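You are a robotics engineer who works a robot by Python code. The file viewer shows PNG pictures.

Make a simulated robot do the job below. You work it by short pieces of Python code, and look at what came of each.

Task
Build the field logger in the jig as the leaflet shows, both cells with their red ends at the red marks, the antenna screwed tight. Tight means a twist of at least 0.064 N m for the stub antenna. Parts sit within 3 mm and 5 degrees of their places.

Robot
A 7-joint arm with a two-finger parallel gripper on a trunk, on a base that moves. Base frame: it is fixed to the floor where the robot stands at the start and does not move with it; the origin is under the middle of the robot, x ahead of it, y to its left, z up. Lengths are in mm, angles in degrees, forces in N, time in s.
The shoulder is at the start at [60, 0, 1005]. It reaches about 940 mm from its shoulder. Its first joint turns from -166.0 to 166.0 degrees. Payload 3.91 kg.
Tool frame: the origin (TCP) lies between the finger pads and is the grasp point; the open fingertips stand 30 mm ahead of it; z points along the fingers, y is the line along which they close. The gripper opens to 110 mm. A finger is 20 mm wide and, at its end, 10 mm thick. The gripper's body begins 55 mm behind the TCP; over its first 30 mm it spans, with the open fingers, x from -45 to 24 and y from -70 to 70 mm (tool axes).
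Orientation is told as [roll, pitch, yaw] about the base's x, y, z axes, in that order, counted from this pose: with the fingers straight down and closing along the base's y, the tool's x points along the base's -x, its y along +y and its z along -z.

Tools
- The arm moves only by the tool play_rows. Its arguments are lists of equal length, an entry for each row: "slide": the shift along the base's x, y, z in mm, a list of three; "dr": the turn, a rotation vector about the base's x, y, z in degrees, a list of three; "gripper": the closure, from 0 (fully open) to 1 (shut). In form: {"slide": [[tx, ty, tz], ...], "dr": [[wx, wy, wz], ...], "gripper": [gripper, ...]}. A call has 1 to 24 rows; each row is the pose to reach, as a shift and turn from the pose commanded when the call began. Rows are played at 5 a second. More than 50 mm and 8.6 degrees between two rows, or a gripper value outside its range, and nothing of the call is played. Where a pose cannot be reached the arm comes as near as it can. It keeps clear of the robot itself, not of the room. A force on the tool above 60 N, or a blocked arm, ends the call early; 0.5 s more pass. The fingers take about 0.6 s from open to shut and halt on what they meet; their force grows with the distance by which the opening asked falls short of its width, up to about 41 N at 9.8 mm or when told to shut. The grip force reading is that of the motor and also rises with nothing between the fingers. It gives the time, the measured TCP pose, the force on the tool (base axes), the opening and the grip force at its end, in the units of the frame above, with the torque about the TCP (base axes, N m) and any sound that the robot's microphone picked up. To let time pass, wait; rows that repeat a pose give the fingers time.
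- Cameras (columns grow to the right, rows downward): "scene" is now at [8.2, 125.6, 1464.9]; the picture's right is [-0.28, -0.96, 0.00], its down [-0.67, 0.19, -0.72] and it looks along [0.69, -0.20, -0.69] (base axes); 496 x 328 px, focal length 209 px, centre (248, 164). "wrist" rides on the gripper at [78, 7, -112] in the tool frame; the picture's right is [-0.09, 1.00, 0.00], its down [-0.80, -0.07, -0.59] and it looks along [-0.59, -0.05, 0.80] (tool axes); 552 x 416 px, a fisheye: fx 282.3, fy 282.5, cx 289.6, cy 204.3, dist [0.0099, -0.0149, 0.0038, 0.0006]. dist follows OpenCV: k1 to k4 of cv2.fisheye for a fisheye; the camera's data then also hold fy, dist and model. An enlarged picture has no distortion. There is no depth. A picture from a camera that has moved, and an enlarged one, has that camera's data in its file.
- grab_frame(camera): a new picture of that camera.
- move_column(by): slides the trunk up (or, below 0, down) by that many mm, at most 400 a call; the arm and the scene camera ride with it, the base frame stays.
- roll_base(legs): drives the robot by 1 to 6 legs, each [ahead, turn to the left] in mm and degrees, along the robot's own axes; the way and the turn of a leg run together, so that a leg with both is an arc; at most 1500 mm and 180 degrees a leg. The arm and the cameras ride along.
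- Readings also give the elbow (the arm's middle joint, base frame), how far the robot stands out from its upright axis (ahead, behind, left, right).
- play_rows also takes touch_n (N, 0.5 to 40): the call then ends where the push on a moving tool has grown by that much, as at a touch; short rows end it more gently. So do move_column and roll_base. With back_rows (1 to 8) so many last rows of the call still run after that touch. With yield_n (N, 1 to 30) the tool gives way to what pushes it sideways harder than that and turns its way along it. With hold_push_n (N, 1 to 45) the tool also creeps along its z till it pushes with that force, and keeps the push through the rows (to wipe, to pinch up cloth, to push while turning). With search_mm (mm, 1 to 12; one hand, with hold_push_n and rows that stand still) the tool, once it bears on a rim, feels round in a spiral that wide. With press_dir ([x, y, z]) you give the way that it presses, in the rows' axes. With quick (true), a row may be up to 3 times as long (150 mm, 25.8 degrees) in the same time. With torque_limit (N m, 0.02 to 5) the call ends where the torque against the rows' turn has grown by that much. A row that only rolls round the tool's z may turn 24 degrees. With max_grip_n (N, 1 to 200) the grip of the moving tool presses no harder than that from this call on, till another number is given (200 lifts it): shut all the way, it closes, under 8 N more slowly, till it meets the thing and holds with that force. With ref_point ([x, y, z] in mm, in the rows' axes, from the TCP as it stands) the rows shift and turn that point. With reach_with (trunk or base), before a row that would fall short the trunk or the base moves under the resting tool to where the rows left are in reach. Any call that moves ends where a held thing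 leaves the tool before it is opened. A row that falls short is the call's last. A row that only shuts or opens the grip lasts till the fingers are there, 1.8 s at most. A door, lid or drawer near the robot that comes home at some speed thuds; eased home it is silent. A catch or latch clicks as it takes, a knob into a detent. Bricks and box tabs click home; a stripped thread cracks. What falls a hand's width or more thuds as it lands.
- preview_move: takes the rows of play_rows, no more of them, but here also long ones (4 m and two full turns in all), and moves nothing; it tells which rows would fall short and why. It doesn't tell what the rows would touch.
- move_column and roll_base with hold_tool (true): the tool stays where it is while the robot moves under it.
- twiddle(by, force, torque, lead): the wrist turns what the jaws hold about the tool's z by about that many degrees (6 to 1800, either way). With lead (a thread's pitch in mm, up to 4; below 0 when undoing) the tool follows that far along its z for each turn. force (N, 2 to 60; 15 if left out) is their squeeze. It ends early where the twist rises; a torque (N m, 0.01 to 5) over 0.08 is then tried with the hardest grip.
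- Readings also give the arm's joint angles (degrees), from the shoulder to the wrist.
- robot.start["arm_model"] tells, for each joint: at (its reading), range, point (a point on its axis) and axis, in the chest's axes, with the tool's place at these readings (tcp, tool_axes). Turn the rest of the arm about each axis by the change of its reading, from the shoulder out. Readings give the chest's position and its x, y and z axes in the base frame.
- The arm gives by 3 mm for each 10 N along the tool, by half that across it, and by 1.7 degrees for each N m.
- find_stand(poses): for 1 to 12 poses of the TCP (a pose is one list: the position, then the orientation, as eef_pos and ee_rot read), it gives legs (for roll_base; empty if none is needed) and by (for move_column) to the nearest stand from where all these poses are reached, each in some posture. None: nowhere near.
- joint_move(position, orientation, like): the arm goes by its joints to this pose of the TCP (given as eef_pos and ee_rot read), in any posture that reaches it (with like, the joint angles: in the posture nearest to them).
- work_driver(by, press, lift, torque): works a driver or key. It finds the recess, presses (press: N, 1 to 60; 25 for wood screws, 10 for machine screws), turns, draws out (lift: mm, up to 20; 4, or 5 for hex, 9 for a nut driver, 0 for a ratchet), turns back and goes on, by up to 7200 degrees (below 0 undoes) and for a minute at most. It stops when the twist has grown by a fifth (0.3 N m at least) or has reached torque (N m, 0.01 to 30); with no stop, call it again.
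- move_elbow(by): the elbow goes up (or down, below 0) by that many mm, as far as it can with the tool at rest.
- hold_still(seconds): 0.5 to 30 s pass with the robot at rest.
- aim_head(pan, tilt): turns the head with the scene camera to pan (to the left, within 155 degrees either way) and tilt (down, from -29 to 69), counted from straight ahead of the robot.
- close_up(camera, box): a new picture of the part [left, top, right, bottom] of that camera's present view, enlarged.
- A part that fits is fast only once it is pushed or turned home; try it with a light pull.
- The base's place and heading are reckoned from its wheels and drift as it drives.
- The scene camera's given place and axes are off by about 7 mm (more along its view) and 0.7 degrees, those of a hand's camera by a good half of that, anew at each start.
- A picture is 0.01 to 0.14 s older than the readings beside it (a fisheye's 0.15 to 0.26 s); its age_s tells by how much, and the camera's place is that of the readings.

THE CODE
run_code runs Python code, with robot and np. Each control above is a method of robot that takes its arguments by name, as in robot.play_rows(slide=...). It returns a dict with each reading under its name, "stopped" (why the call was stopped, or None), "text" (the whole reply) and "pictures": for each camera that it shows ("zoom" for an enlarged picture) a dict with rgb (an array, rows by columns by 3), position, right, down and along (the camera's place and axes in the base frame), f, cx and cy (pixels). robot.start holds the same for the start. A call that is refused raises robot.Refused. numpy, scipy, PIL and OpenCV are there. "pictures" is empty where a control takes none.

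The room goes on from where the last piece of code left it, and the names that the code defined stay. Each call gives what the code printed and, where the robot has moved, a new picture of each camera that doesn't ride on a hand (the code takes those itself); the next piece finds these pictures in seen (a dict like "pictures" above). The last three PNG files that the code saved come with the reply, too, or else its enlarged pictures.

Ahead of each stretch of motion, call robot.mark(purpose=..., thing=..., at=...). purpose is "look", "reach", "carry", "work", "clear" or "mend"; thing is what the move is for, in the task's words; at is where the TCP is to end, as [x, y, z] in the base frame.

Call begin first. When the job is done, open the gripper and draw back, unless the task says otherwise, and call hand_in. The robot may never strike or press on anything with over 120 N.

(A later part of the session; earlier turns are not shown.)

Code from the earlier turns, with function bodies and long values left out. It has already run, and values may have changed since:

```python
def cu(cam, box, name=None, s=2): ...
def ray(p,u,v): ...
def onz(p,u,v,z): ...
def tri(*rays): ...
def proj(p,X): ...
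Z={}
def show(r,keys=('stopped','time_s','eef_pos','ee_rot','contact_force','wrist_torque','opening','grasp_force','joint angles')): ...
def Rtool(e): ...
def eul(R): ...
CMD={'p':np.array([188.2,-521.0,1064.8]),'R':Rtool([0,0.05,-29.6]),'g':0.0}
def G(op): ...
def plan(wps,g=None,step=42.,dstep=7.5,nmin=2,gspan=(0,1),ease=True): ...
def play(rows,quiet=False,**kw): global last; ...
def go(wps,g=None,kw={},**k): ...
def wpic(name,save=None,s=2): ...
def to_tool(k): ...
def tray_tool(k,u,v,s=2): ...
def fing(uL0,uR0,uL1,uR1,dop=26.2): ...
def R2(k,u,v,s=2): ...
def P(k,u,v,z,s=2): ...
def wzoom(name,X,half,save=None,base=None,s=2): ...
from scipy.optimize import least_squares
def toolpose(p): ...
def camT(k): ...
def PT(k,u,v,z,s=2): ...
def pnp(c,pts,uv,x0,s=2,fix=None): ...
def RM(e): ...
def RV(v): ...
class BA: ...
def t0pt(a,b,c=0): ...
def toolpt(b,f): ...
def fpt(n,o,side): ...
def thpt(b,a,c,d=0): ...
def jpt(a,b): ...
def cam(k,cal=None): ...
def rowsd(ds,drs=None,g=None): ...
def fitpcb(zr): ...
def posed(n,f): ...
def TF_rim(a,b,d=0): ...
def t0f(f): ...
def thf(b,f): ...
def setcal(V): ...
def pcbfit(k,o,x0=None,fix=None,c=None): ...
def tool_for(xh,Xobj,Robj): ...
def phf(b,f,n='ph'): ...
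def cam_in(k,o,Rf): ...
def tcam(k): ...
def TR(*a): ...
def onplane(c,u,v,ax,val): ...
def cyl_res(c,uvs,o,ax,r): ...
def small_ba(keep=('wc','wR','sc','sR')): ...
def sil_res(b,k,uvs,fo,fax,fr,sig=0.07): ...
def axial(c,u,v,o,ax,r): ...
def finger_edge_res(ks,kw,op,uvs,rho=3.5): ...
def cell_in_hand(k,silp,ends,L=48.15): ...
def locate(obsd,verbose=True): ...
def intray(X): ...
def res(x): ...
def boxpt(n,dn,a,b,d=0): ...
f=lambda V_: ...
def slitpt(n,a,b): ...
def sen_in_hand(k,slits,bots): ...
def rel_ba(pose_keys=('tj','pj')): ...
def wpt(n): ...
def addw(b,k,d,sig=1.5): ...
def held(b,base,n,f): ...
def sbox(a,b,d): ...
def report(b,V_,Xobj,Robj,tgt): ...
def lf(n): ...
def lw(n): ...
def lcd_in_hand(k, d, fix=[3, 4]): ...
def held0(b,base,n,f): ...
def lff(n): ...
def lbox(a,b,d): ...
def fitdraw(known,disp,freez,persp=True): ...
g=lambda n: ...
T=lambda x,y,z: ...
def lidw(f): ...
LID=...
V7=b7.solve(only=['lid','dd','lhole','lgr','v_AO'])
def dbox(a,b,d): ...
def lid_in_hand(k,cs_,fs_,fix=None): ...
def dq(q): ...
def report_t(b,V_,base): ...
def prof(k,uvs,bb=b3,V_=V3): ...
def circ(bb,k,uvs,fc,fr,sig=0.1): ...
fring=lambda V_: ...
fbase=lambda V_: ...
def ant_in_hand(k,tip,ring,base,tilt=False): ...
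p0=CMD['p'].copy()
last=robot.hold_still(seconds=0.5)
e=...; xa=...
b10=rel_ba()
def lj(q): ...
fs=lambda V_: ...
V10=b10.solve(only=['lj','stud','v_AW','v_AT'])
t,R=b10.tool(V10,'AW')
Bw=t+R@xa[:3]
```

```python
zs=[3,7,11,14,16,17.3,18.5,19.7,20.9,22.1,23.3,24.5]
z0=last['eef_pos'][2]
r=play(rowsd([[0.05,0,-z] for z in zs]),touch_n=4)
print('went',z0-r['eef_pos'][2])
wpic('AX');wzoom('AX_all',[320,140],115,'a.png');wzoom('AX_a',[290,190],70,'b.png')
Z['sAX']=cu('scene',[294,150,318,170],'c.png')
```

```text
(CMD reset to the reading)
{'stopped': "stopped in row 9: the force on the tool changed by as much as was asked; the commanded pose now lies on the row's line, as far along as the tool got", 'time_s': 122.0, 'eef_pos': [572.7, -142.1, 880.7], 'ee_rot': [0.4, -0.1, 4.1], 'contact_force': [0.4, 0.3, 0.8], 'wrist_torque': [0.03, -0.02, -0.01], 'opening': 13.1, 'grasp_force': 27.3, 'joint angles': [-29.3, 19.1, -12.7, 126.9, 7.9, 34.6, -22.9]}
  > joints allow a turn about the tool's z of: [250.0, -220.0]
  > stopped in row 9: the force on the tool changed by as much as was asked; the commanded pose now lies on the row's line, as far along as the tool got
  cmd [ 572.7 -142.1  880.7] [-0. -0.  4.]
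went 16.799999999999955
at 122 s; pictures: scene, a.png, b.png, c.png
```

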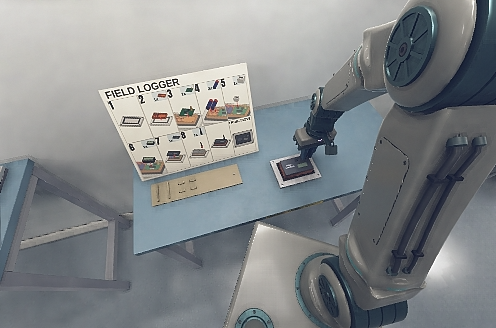

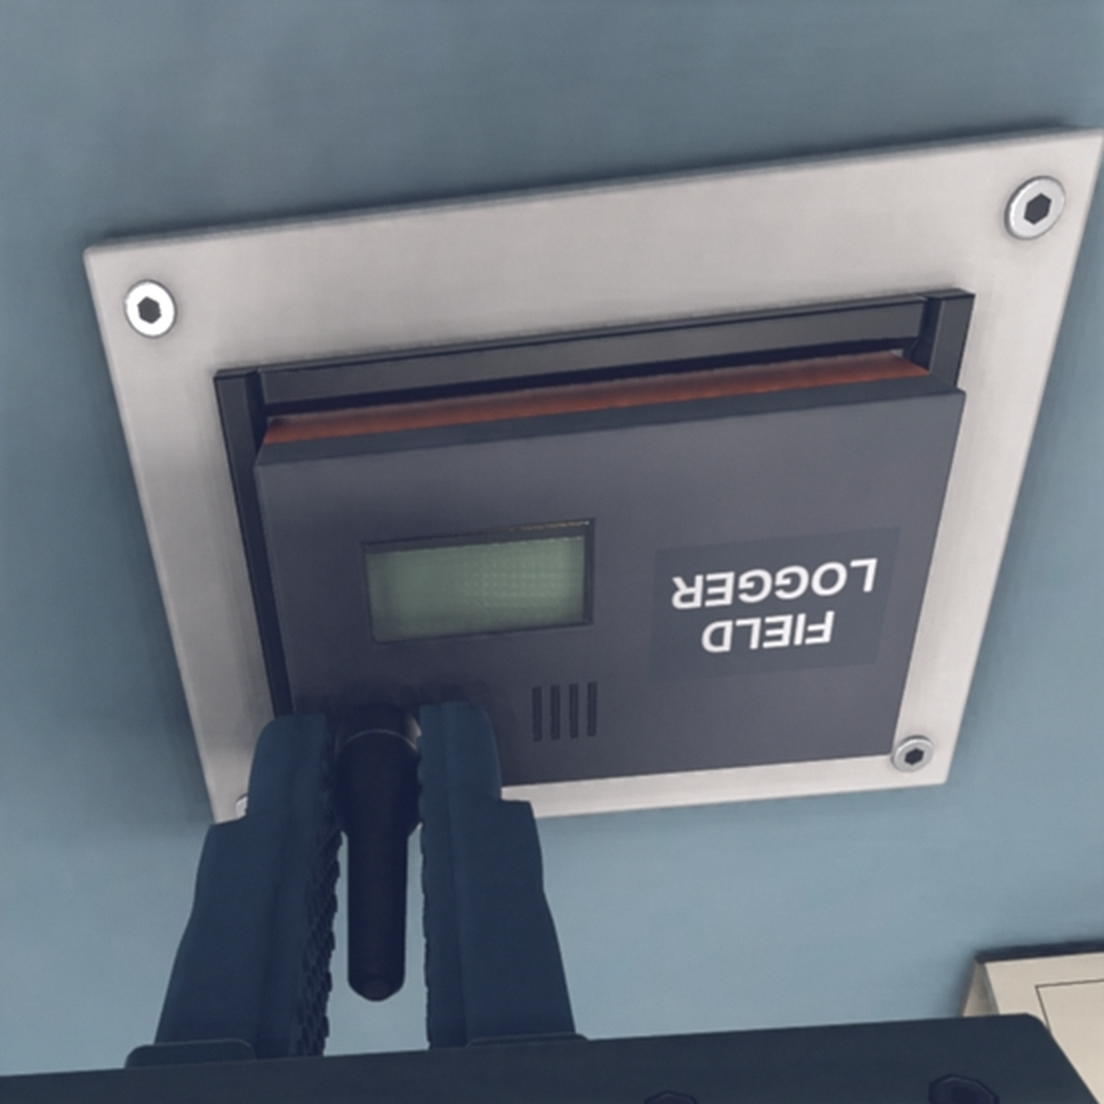

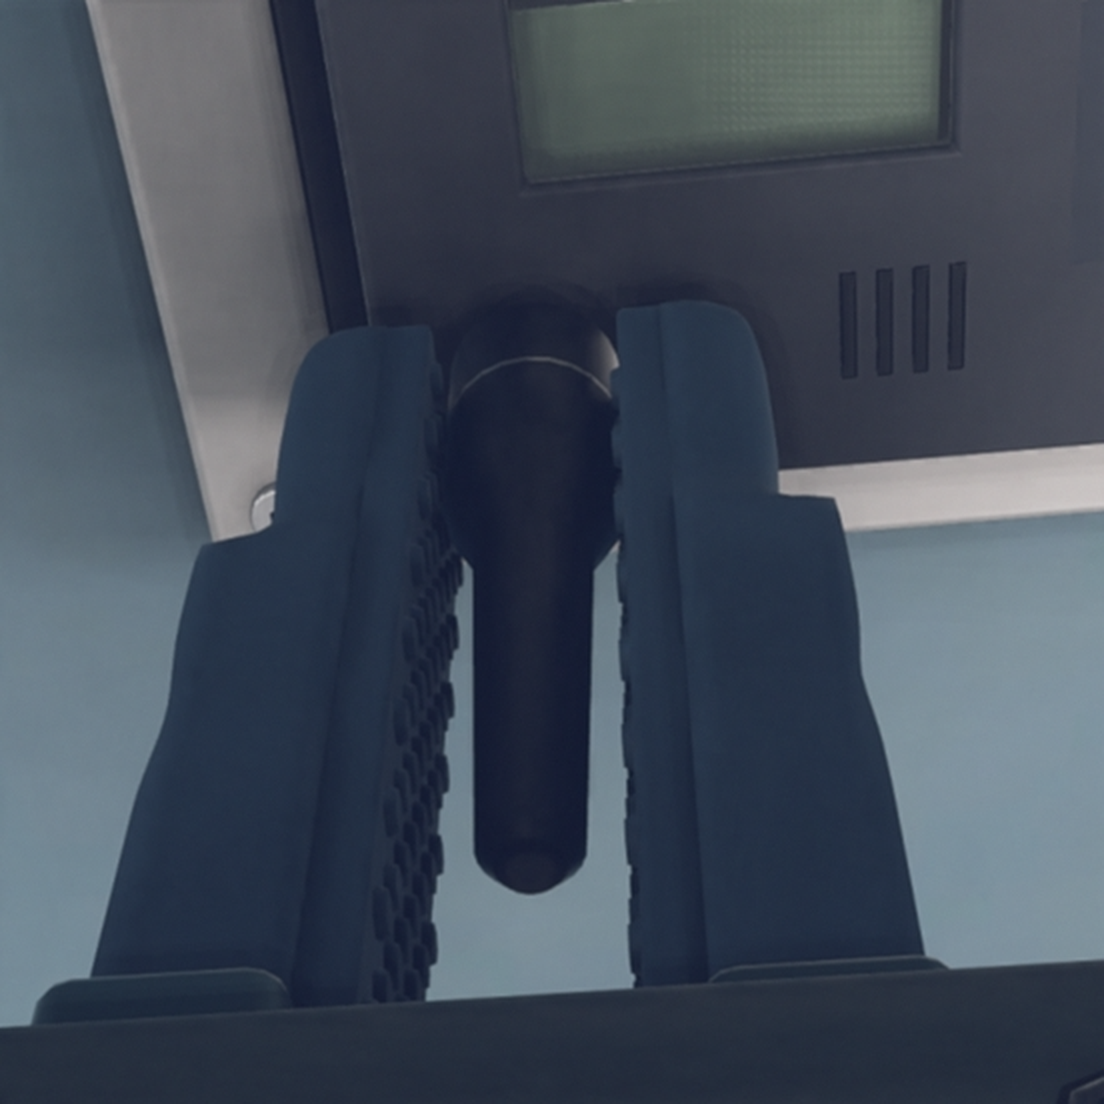

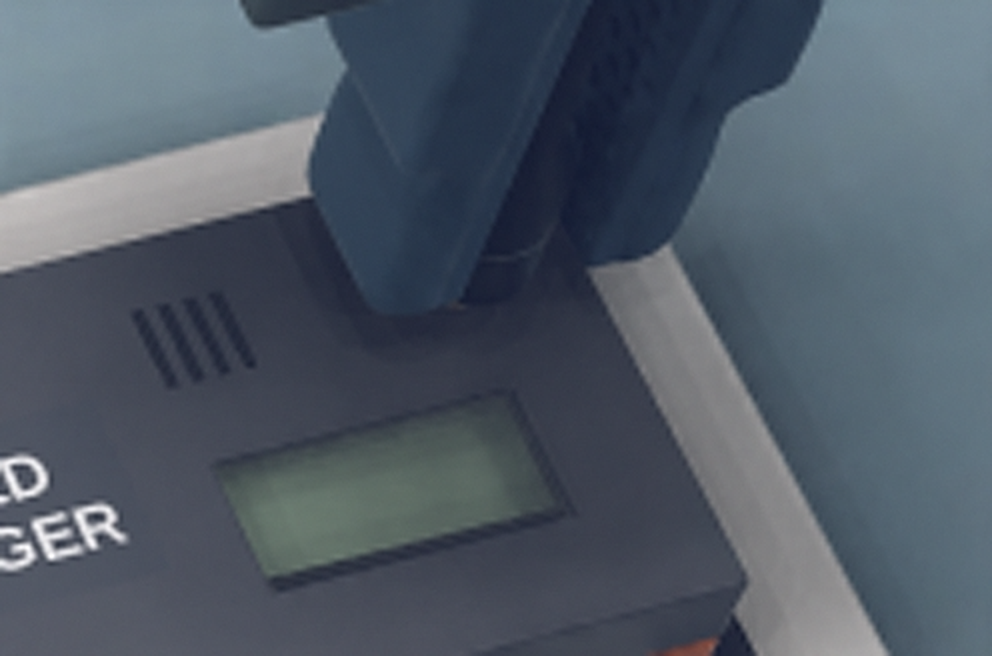

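```python
xa2,e=ant_in_hand('AX_a',(530,871),[(455,406),(485,373),(533,357),(580,369),(613,400)],[(461,350),(488,318),(535,304),(582,317),(610,349)],tilt=True);print(xa2,e)
addw(b10,'AX_all',{'scr_nr':(149,310),'scr_nl':(1037,209),'scr_fl':(914,756)});b10.P['v_AX'][2][:3]=[1,1,1]
for q,uv in {(-1,-1,0):(254,466),(-1,1,0):(966,392),(1,1,0):(893,755)}.items(): b10.add('AX_all',lj(q),uv,1.5,str(q))
for q,uv in {'g_nr':(839,273),'g_nl':(966,262),'g_fl':(963,368),'g_fr':(841,379)}.items(): b10.add('AX_a',lj(q),uv,2,str(q))
V10=b10.solve(only=['lj','stud','v_AX'])
t,R=b10.tool(V10,'AX')
for x in (xa2,np.array([0.6,0.05,36.4,0,0])):
    Bw=t+R@x[:3];print('antenna bottom',Bw,'to stud',V10['stud']-Bw,'axis',R@RV([x[3],x[4],0])@[0,0,-1],eul(R))
```

```text
[ 1.06  0.17 35.48  0.41 -0.26] [ 0.1 -0.4 -0.2 -0.4  1.3  0.2 -0.1 -1.  -0.2  0.1 -0.3 -1.4  0.2 -0.1]
cost 12.7 n 70
lj [ 555.22 -106.55  838.25   -0.01   -0.04    4.12] +- [0.21 0.2  0.23 0.1  0.1  0.09]
stud [ 572.58 -141.8   843.97] +- [0.33 0.26 0.33]
v_AX [ 0.54  0.22 -0.21 -0.   -0.   -0.03] +- [0.28 0.25 0.34 0.05 0.05 0.06]
antenna bottom [ 571.88 -141.65  845.  ] to stud [ 0.7  -0.14 -1.04] axis [-0. -0.  1.] [0.4  0.07 3.96]
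antenna bottom [ 572.34 -141.74  844.08] to stud [ 0.24 -0.06 -0.11] axis [ 0.   -0.01  1.  ] [0.4  0.07 3.96]
at 122 s; pictures: none, as the robot has not moved
```

```python
robot.mark(purpose='work',thing='stub antenna',at=[572.6,-141.8,875])
angs=[0,0,8,24,44,64,84,104,124,144,162,176,184]
rows=rowsd([[0,0,0]]*len(angs),[[0,0,-a] for a in angs])
print(robot.preview_move(**rows)['text'])
z0=last['eef_pos'][2]
r=play(rows,hold_push_n=4,torque_limit=0.08)
print('went',z0-r['eef_pos'][2])
wpic('AY');wzoom('AY_all',[270,170],130,'a.png');wzoom('AY_a',[290,190],70,'b.png')
Z['sAY']=cu('scene',[294,150,318,170],'c.png')
```

```text
every row is in reach
  (CMD reset to the reading)
{'stopped': None, 'time_s': 125.0, 'eef_pos': [572.8, -142.2, 880.2], 'ee_rot': [-0.1, -0.2, -179.9], 'contact_force': [-1.4, 2.7, 3.4], 'wrist_torque': [0.1, 0.11, -0.02], 'opening': 13.1, 'grasp_force': 26.9, 'joint angles': [-63.8, 29.0, -54.3, 126.8, 36.5, 41.6, 134.4]}
  > joints allow a turn about the tool's z of: [60.0, -360.0]
  cmd [ 572.8 -142.2  880.2] [  -0.1   -0.2 -179.9]
went 0.5
at 125 s; pictures: scene, a.png, b.png, c.png
```

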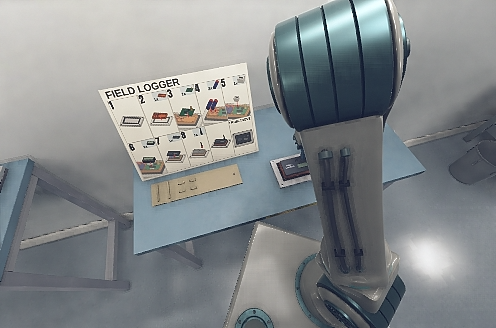

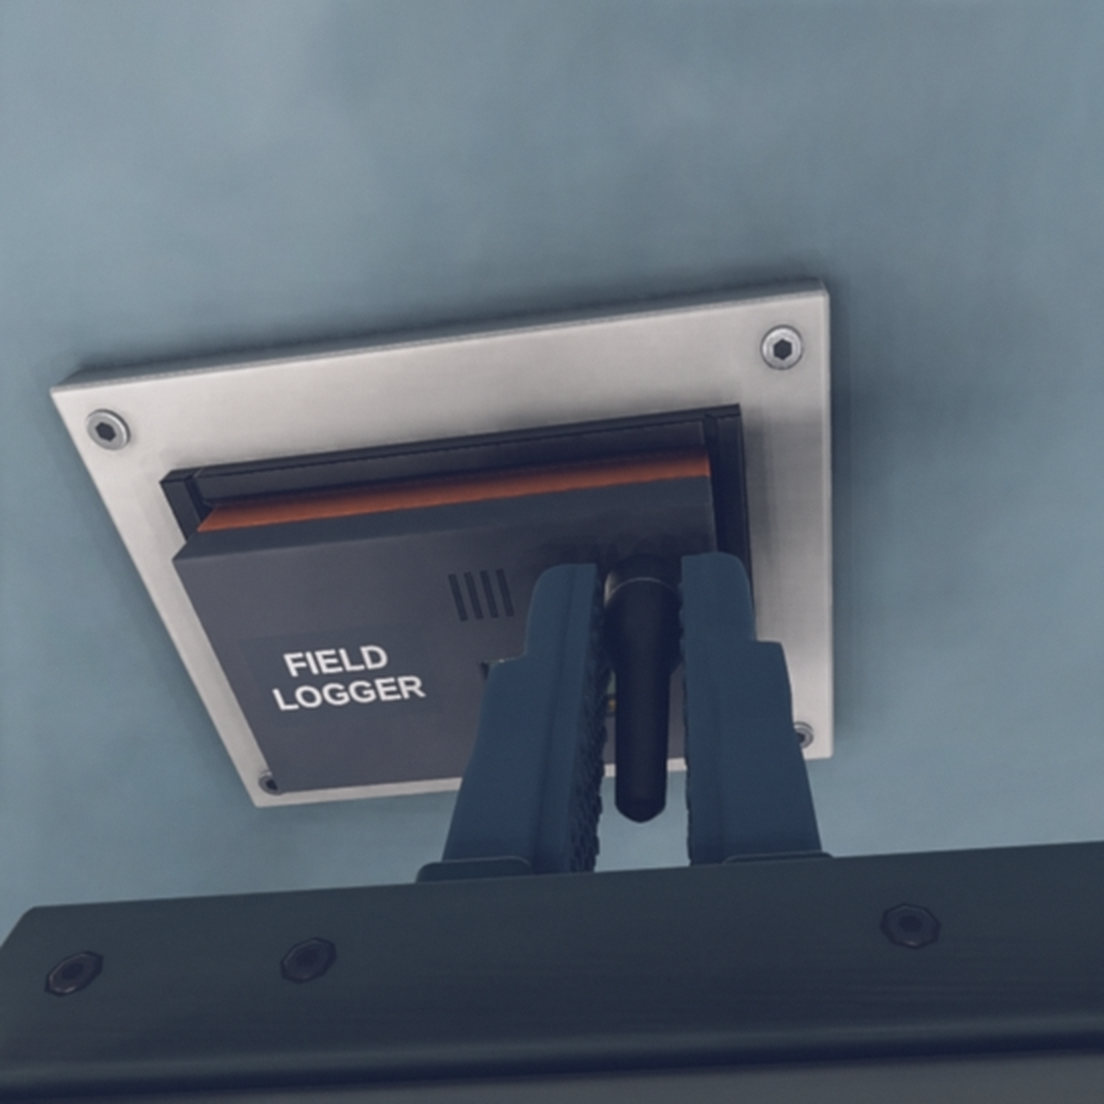

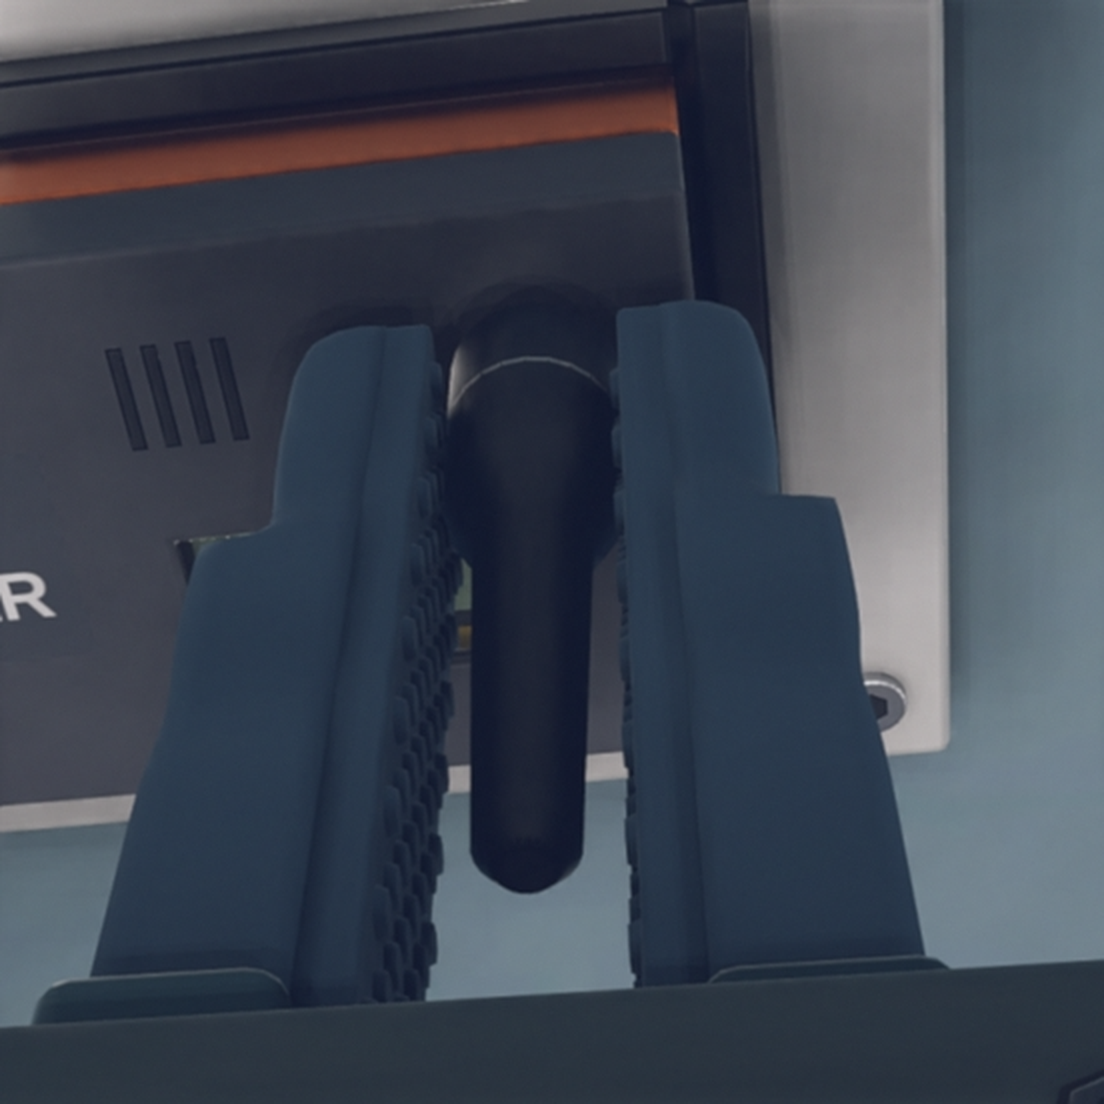

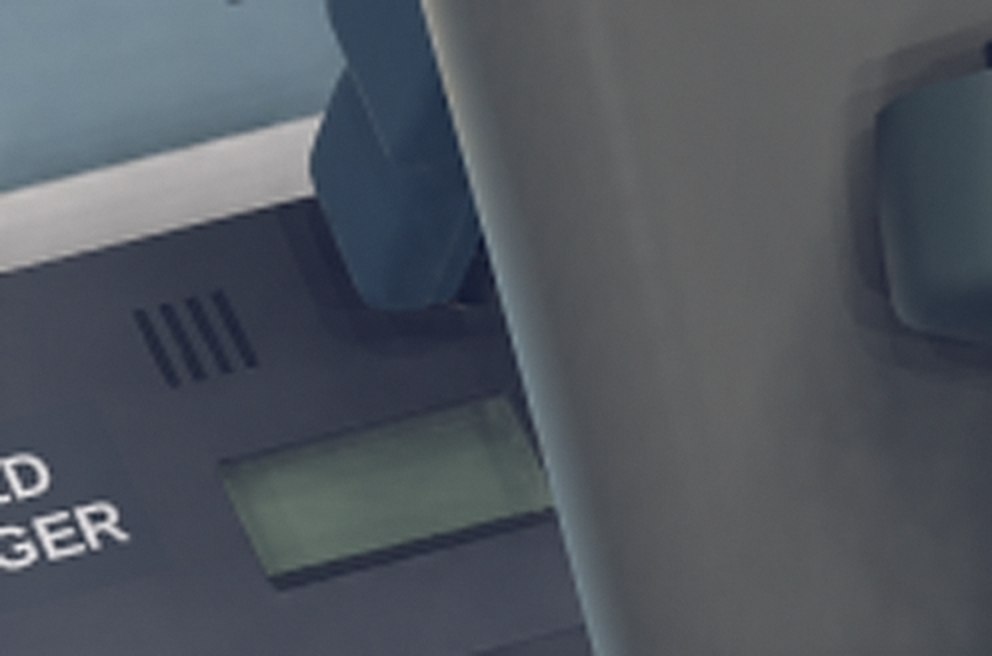

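```python
r=play(rowsd([[0,0,1.5],[0,0,2.8],[0,0,2.8],[0,0,2.8],[0,0,2.8]]))
wpic('AZ');wzoom('AZ_all',[270,170],130,'a.png');wzoom('AZ_a',[290,190],70,'b.png')
Z['sAZ']=cu('scene',[294,150,318,170],'c.png')
```

```text
{'stopped': None, 'time_s': 126.1, 'eef_pos': [572.7, -142.1, 880.7], 'ee_rot': [-0.1, -0.2, 179.9], 'contact_force': [-0.5, 0.3, -1.7], 'wrist_torque': [-0.03, 0.01, -0.02], 'opening': 13.1, 'grasp_force': 27.1, 'joint angles': [-64.1, 28.8, -54.5, 126.9, 36.3, 41.5, 134.7]}
  > mean force: [-0.04, 0.53, -1.06]
  > joints allow a turn about the tool's z of: [60.0, -360.0]
  cmd [ 572.8 -142.2  883. ] [  -0.1   -0.2 -179.9]
at 126 s; pictures: scene, a.png, b.png, c.png
```

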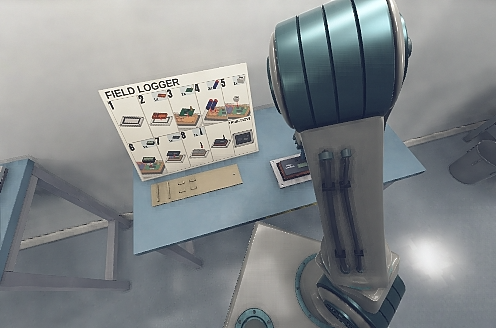

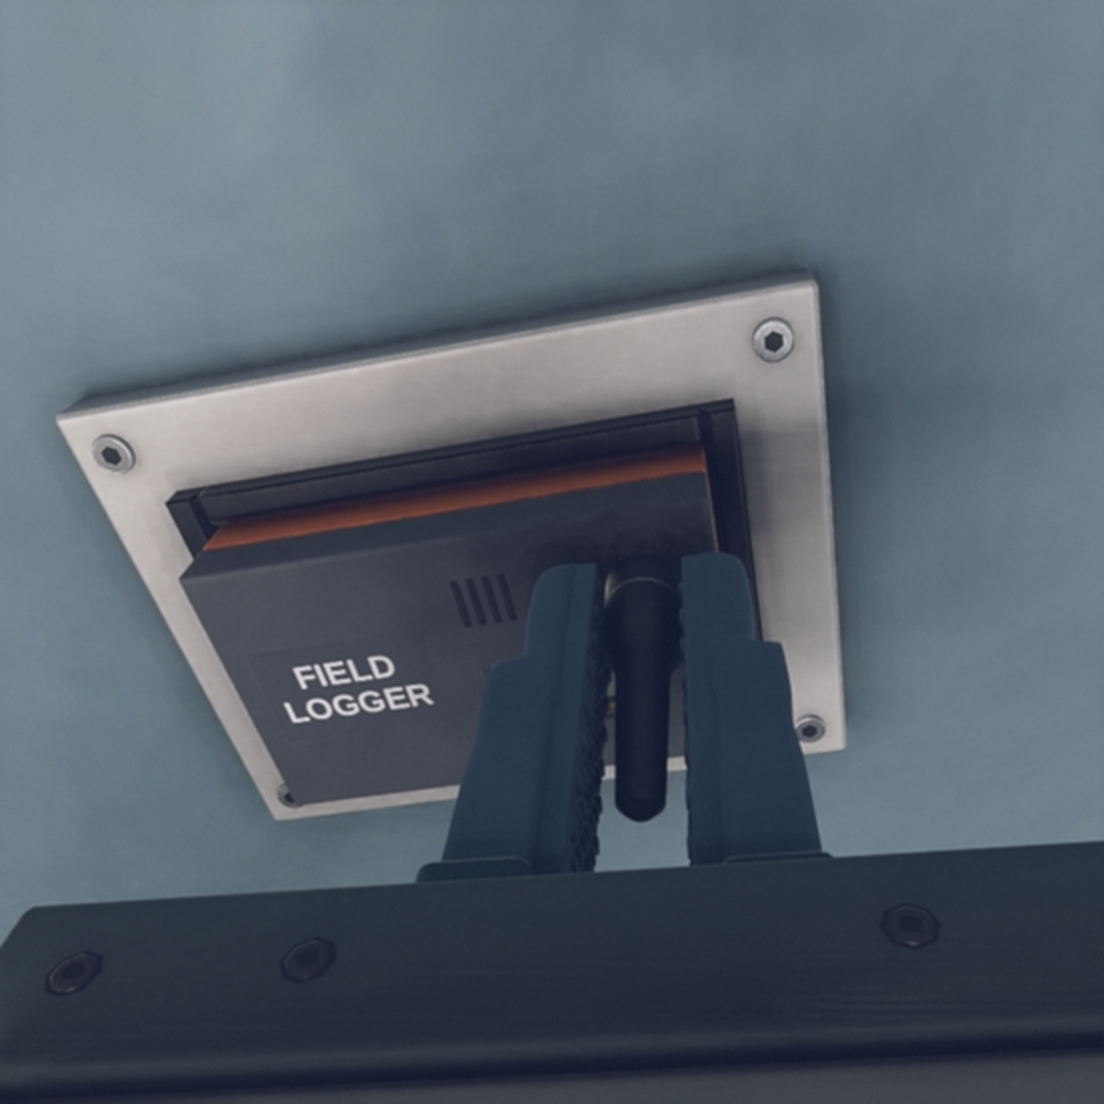

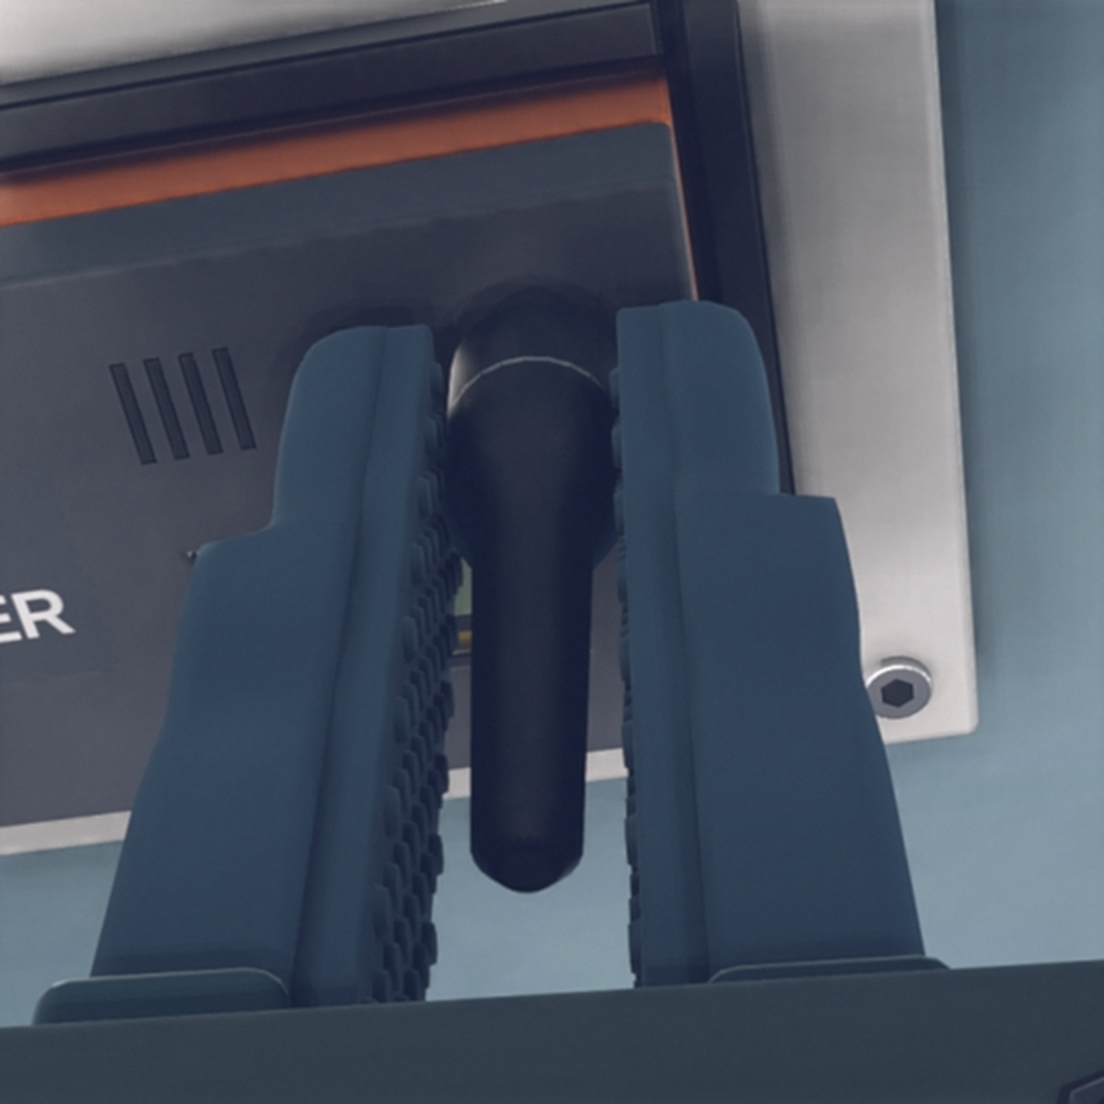

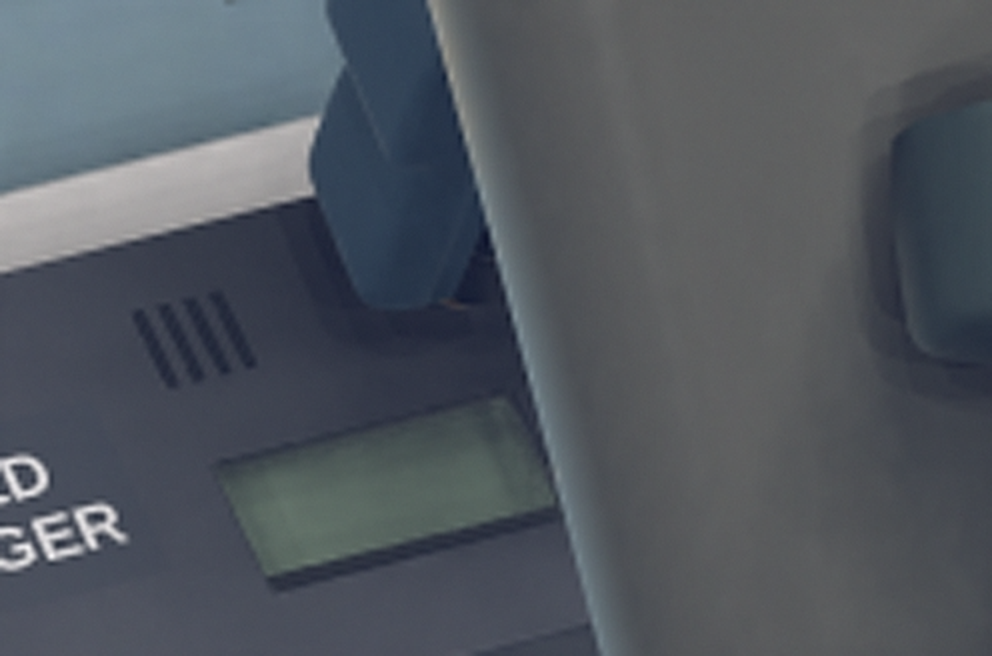

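```python
print({k:v for k,v in last.items() if k not in ('pictures','text')})
print(CMD)
import inspect
p=robot.grab_frame(camera='wrist')
from PIL import Image
Image.fromarray(p['pictures']['wrist']['rgb']).resize((1104,832),Image.LANCZOS).save('w.png')
```

```text
{'stopped': None, 'time_s': 126.1, 'eef_pos': [572.7, -142.1, 880.7], 'ee_rot': [-0.1, -0.2, 179.9], 'contact_force': [-0.5, 0.3, -1.7], 'mean force': [-0.04, 0.53, -1.06], 'wrist_torque': [-0.03, 0.01, -0.02], 'opening': 13.1, 'grasp_force': 27.1, 'joint angles': [-64.1, 28.8, -54.5, 126.9, 36.3, 41.5, 134.7], 'elbow': [379.7, 25.0, 1327.6], "joints allow a turn about the tool's z of": [60.0, -360.0], 'trunk travel left (down, up)': [-451.0, 159.0], 'robot x, y, heading': [141.4, -38.8, -29.6], 'stands out': [524.0, 250.0, 264.0, 258.0], 'chest position': [141.4, -37.0, 1005.7], 'chest axes': [[0.8687, -0.4953, 0.0], [0.4953, 0.8687, -0.0002], [0.0001, 0.0001, 1.0]], 'head pan, tilt': [17.9, 58.1]}
{'p': array([ 572.8, -142.2,  883. ]), 'R': array([[ 1.,  0., -0.],
       [ 0., -1.,  0.],
       [-0., -0., -1.]]), 'g': 0.9454545454545454}
at 126 s; pictures: w.png
```

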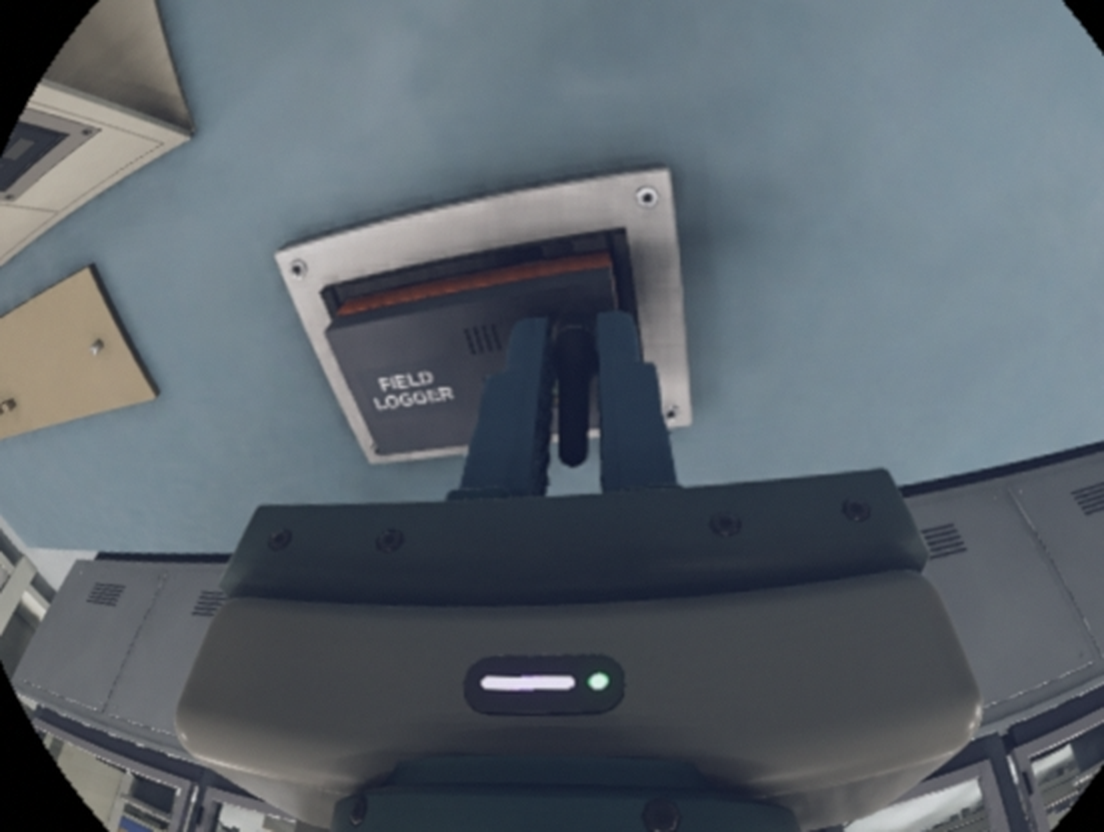

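```python
robot.mark(purpose='work',thing='stub antenna',at=[572.7,-142.1,877.0])
r=play(rowsd([[0,0,-1.6]]))
r=robot.twiddle(by=1800,force=15,torque=0.09,lead=0.7); last=r
show(r); print(r['text'])
CMD['p']=np.array(r['eef_pos'],float);CMD['R']=Rtool(r['ee_rot']);CMD['g']=G(r['opening'])
wpic('tw1','w.png')
```

```text
{'stopped': None, 'time_s': 126.5, 'eef_pos': [573.0, -142.3, 880.2], 'ee_rot': [-0.2, -0.3, -180.0], 'contact_force': [-1.2, 2.6, 2.3], 'wrist_torque': [0.07, 0.09, 0.02], 'opening': 13.1, 'grasp_force': 27.2, 'joint angles': [-63.7, 29.0, -54.2, 126.7, 36.5, 41.8, 134.4]}
  > joints allow a turn about the tool's z of: [60.0, -360.0]
  cmd [ 572.8 -142.2  881.4] [  -0.1   -0.2 -179.9]
{'stopped': None, 'time_s': 188.7, 'eef_pos': [570.4, -140.7, 877.4], 'ee_rot': [-0.4, -0.6, 139.0], 'contact_force': [0.0, 0.0, 1.2], 'wrist_torque': [0.04, -0.01, 0.02], 'opening': 22.2, 'grasp_force': 0.2, 'joint angles': [-65.2, 30.5, -56.4, 127.0, 39.6, 42.8, 172.6]}
  > mean force: [-0.15, 0.12, 0.05]
  > fingers rolled: 1120.0
  > strokes: 7
time_s: 188.7
eef_pos: [570.4, -140.7, 877.4]
ee_rot: [-0.4, -0.6, 139.0]
contact_force: [0.0, 0.0, 1.2]
mean force: [-0.15, 0.12, 0.05]
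wrist_torque: [0.04, -0.01, 0.02]
opening: 22.2
grasp_force: 0.2
joint angles: [-65.2, 30.5, -56.4, 127.0, 39.6, 42.8, 172.6]
elbow: [383.7, 32.1, 1323.2]
trunk travel left (down, up): [-451.0, 159.0]
robot x, y, heading: [141.4, -38.8, -29.6]
stands out: [528.0, 250.0, 264.0, 258.0]
chest position: [141.4, -37.0, 1005.6]
chest axes: [[0.8688, -0.4952, 0.0], [0.4952, 0.8688, -0.0002], [0.0001, 0.0001, 1.0]]
head pan, tilt: [17.9, 58.1]
fingers rolled: 1120.0
strokes: 7
at 189 s; pictures: scene, w.png
```

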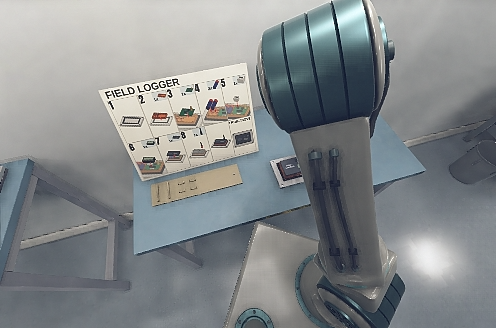

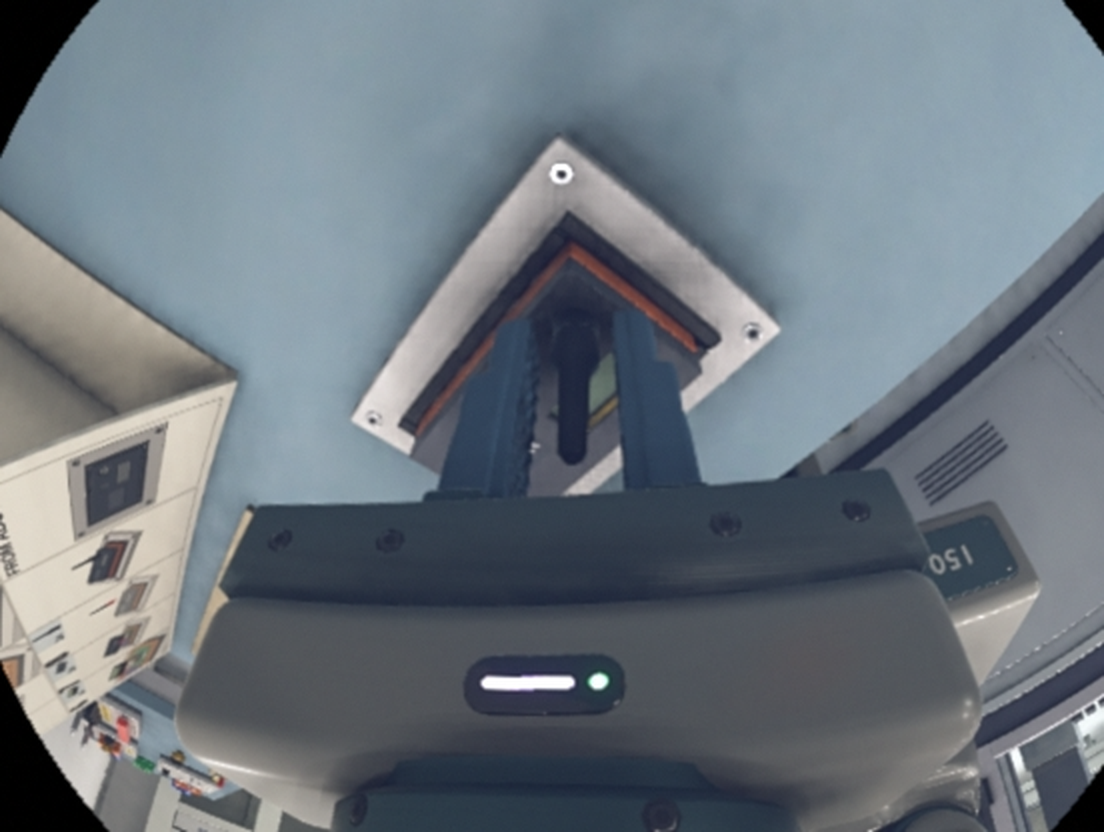

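```python
wzoom('tw1z',[287,175],60,'a.png')
wzoom('tw1y',[287,160],130,'b.png')
cu('scene',[262,146,316,192],'c.png')
print(proj(cam('tw1'),[572.6,-141.8,844.0]),proj(cam('tw1'),[572.6,-141.8,838.2]),proj(cam('tw1'),[572.6,-141.8,900.5]))
```

```text
[289.87 166.04] [290.   161.44] [288.08 229.14]
at 189 s; pictures: a.png, b.png, c.png
```

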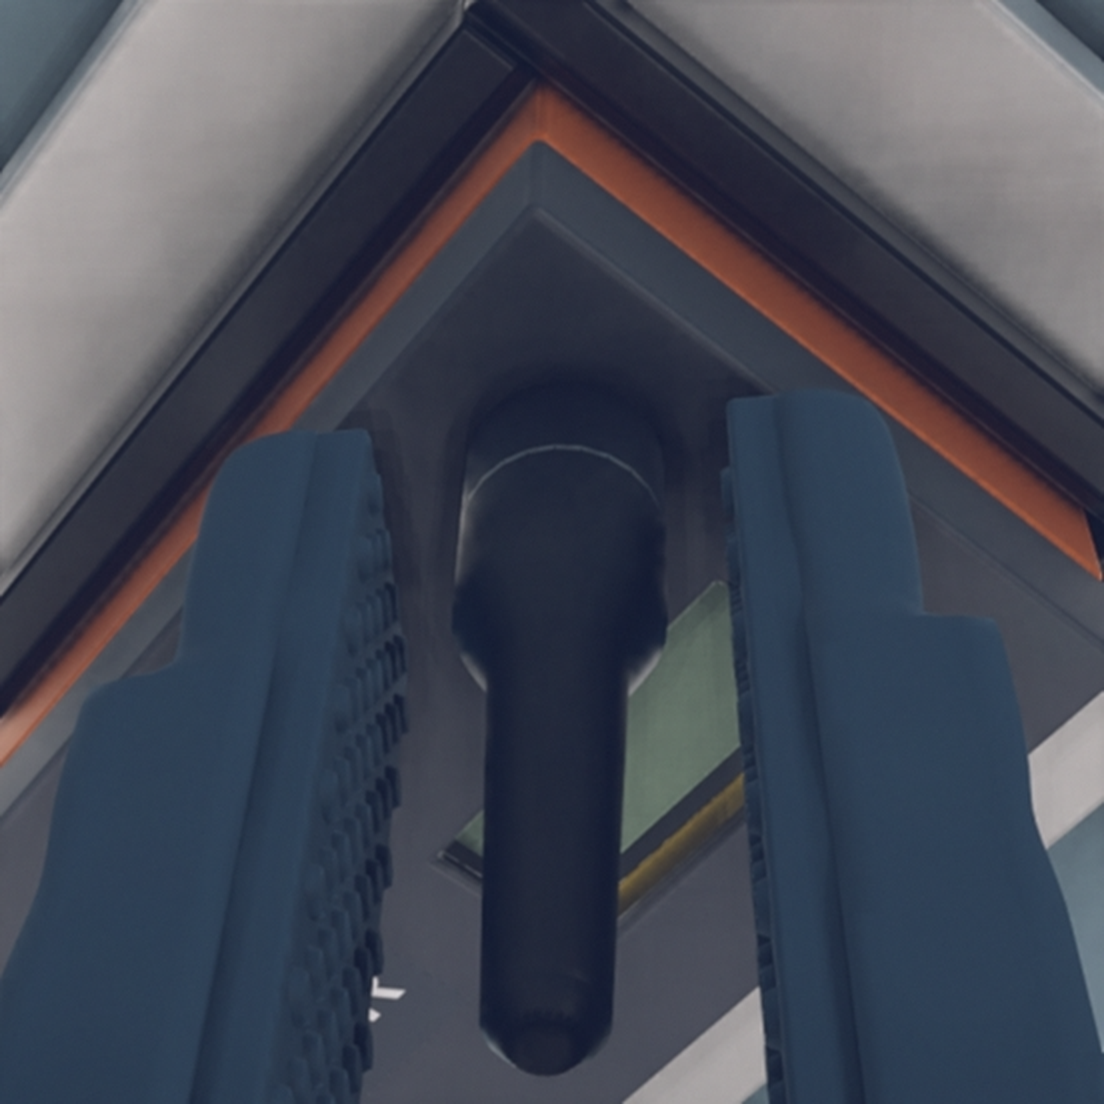

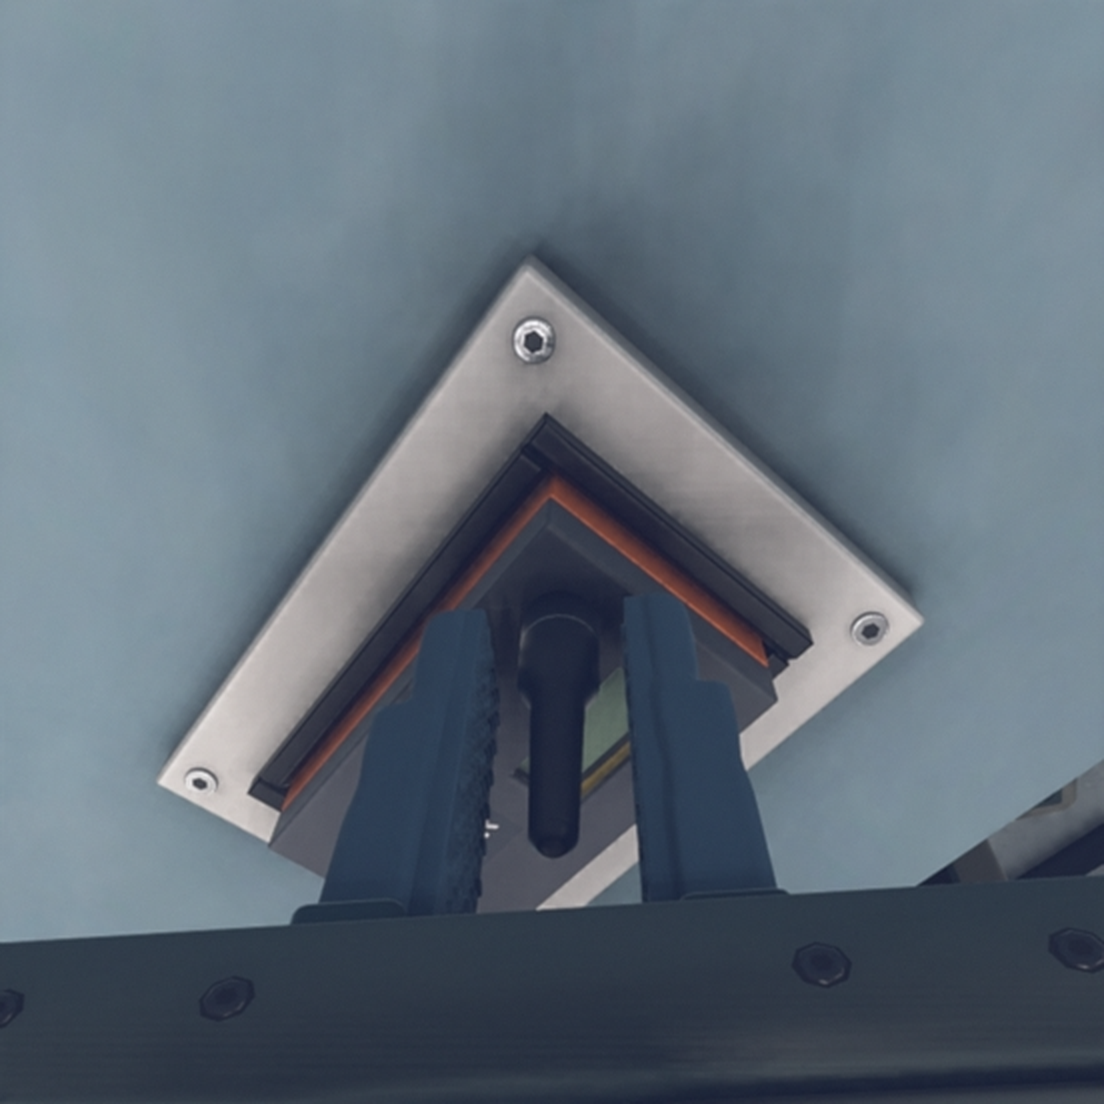

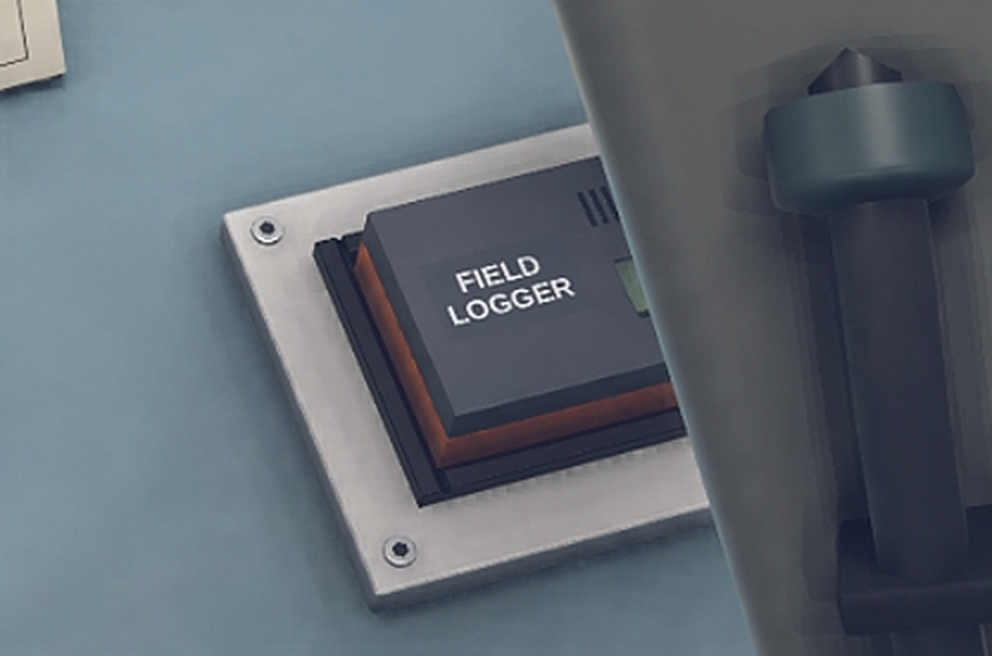

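```python
robot.mark(purpose='work',thing='stub antenna',at=[570.6,-140.9,875.0])
r=robot.twiddle(by=1800,force=15,torque=0.09,lead=0.7); last=r
show(r)
CMD['p']=np.array(r['eef_pos'],float);CMD['R']=Rtool(r['ee_rot']);CMD['g']=G(r['opening'])
wpic('tw2','w.png')
wzoom('tw2z',[287,175],60,'a.png')
wzoom('tw2y',[287,160],130,'b.png')
```

```text
{'stopped': 'the twist at the wrist rose to the torque asked for', 'time_s': 211.2, 'eef_pos': [570.5, -140.2, 877.2], 'ee_rot': [-0.4, 0.8, -154.3], 'contact_force': [-0.1, 0.8, 0.2], 'wrist_torque': [0.0, 0.0, -0.05], 'opening': 21.8, 'grasp_force': 0.2, 'joint angles': [-50.1, 22.9, -37.0, 127.6, 25.1, 36.2, 119.3]}
  > mean force: [0.24, 0.01, 0.24]
  > fingers rolled: 155.0
  > strokes: 3
  > stopped: the twist at the wrist rose to the torque asked for
at 211 s; pictures: scene, w.png, a.png, b.png
```

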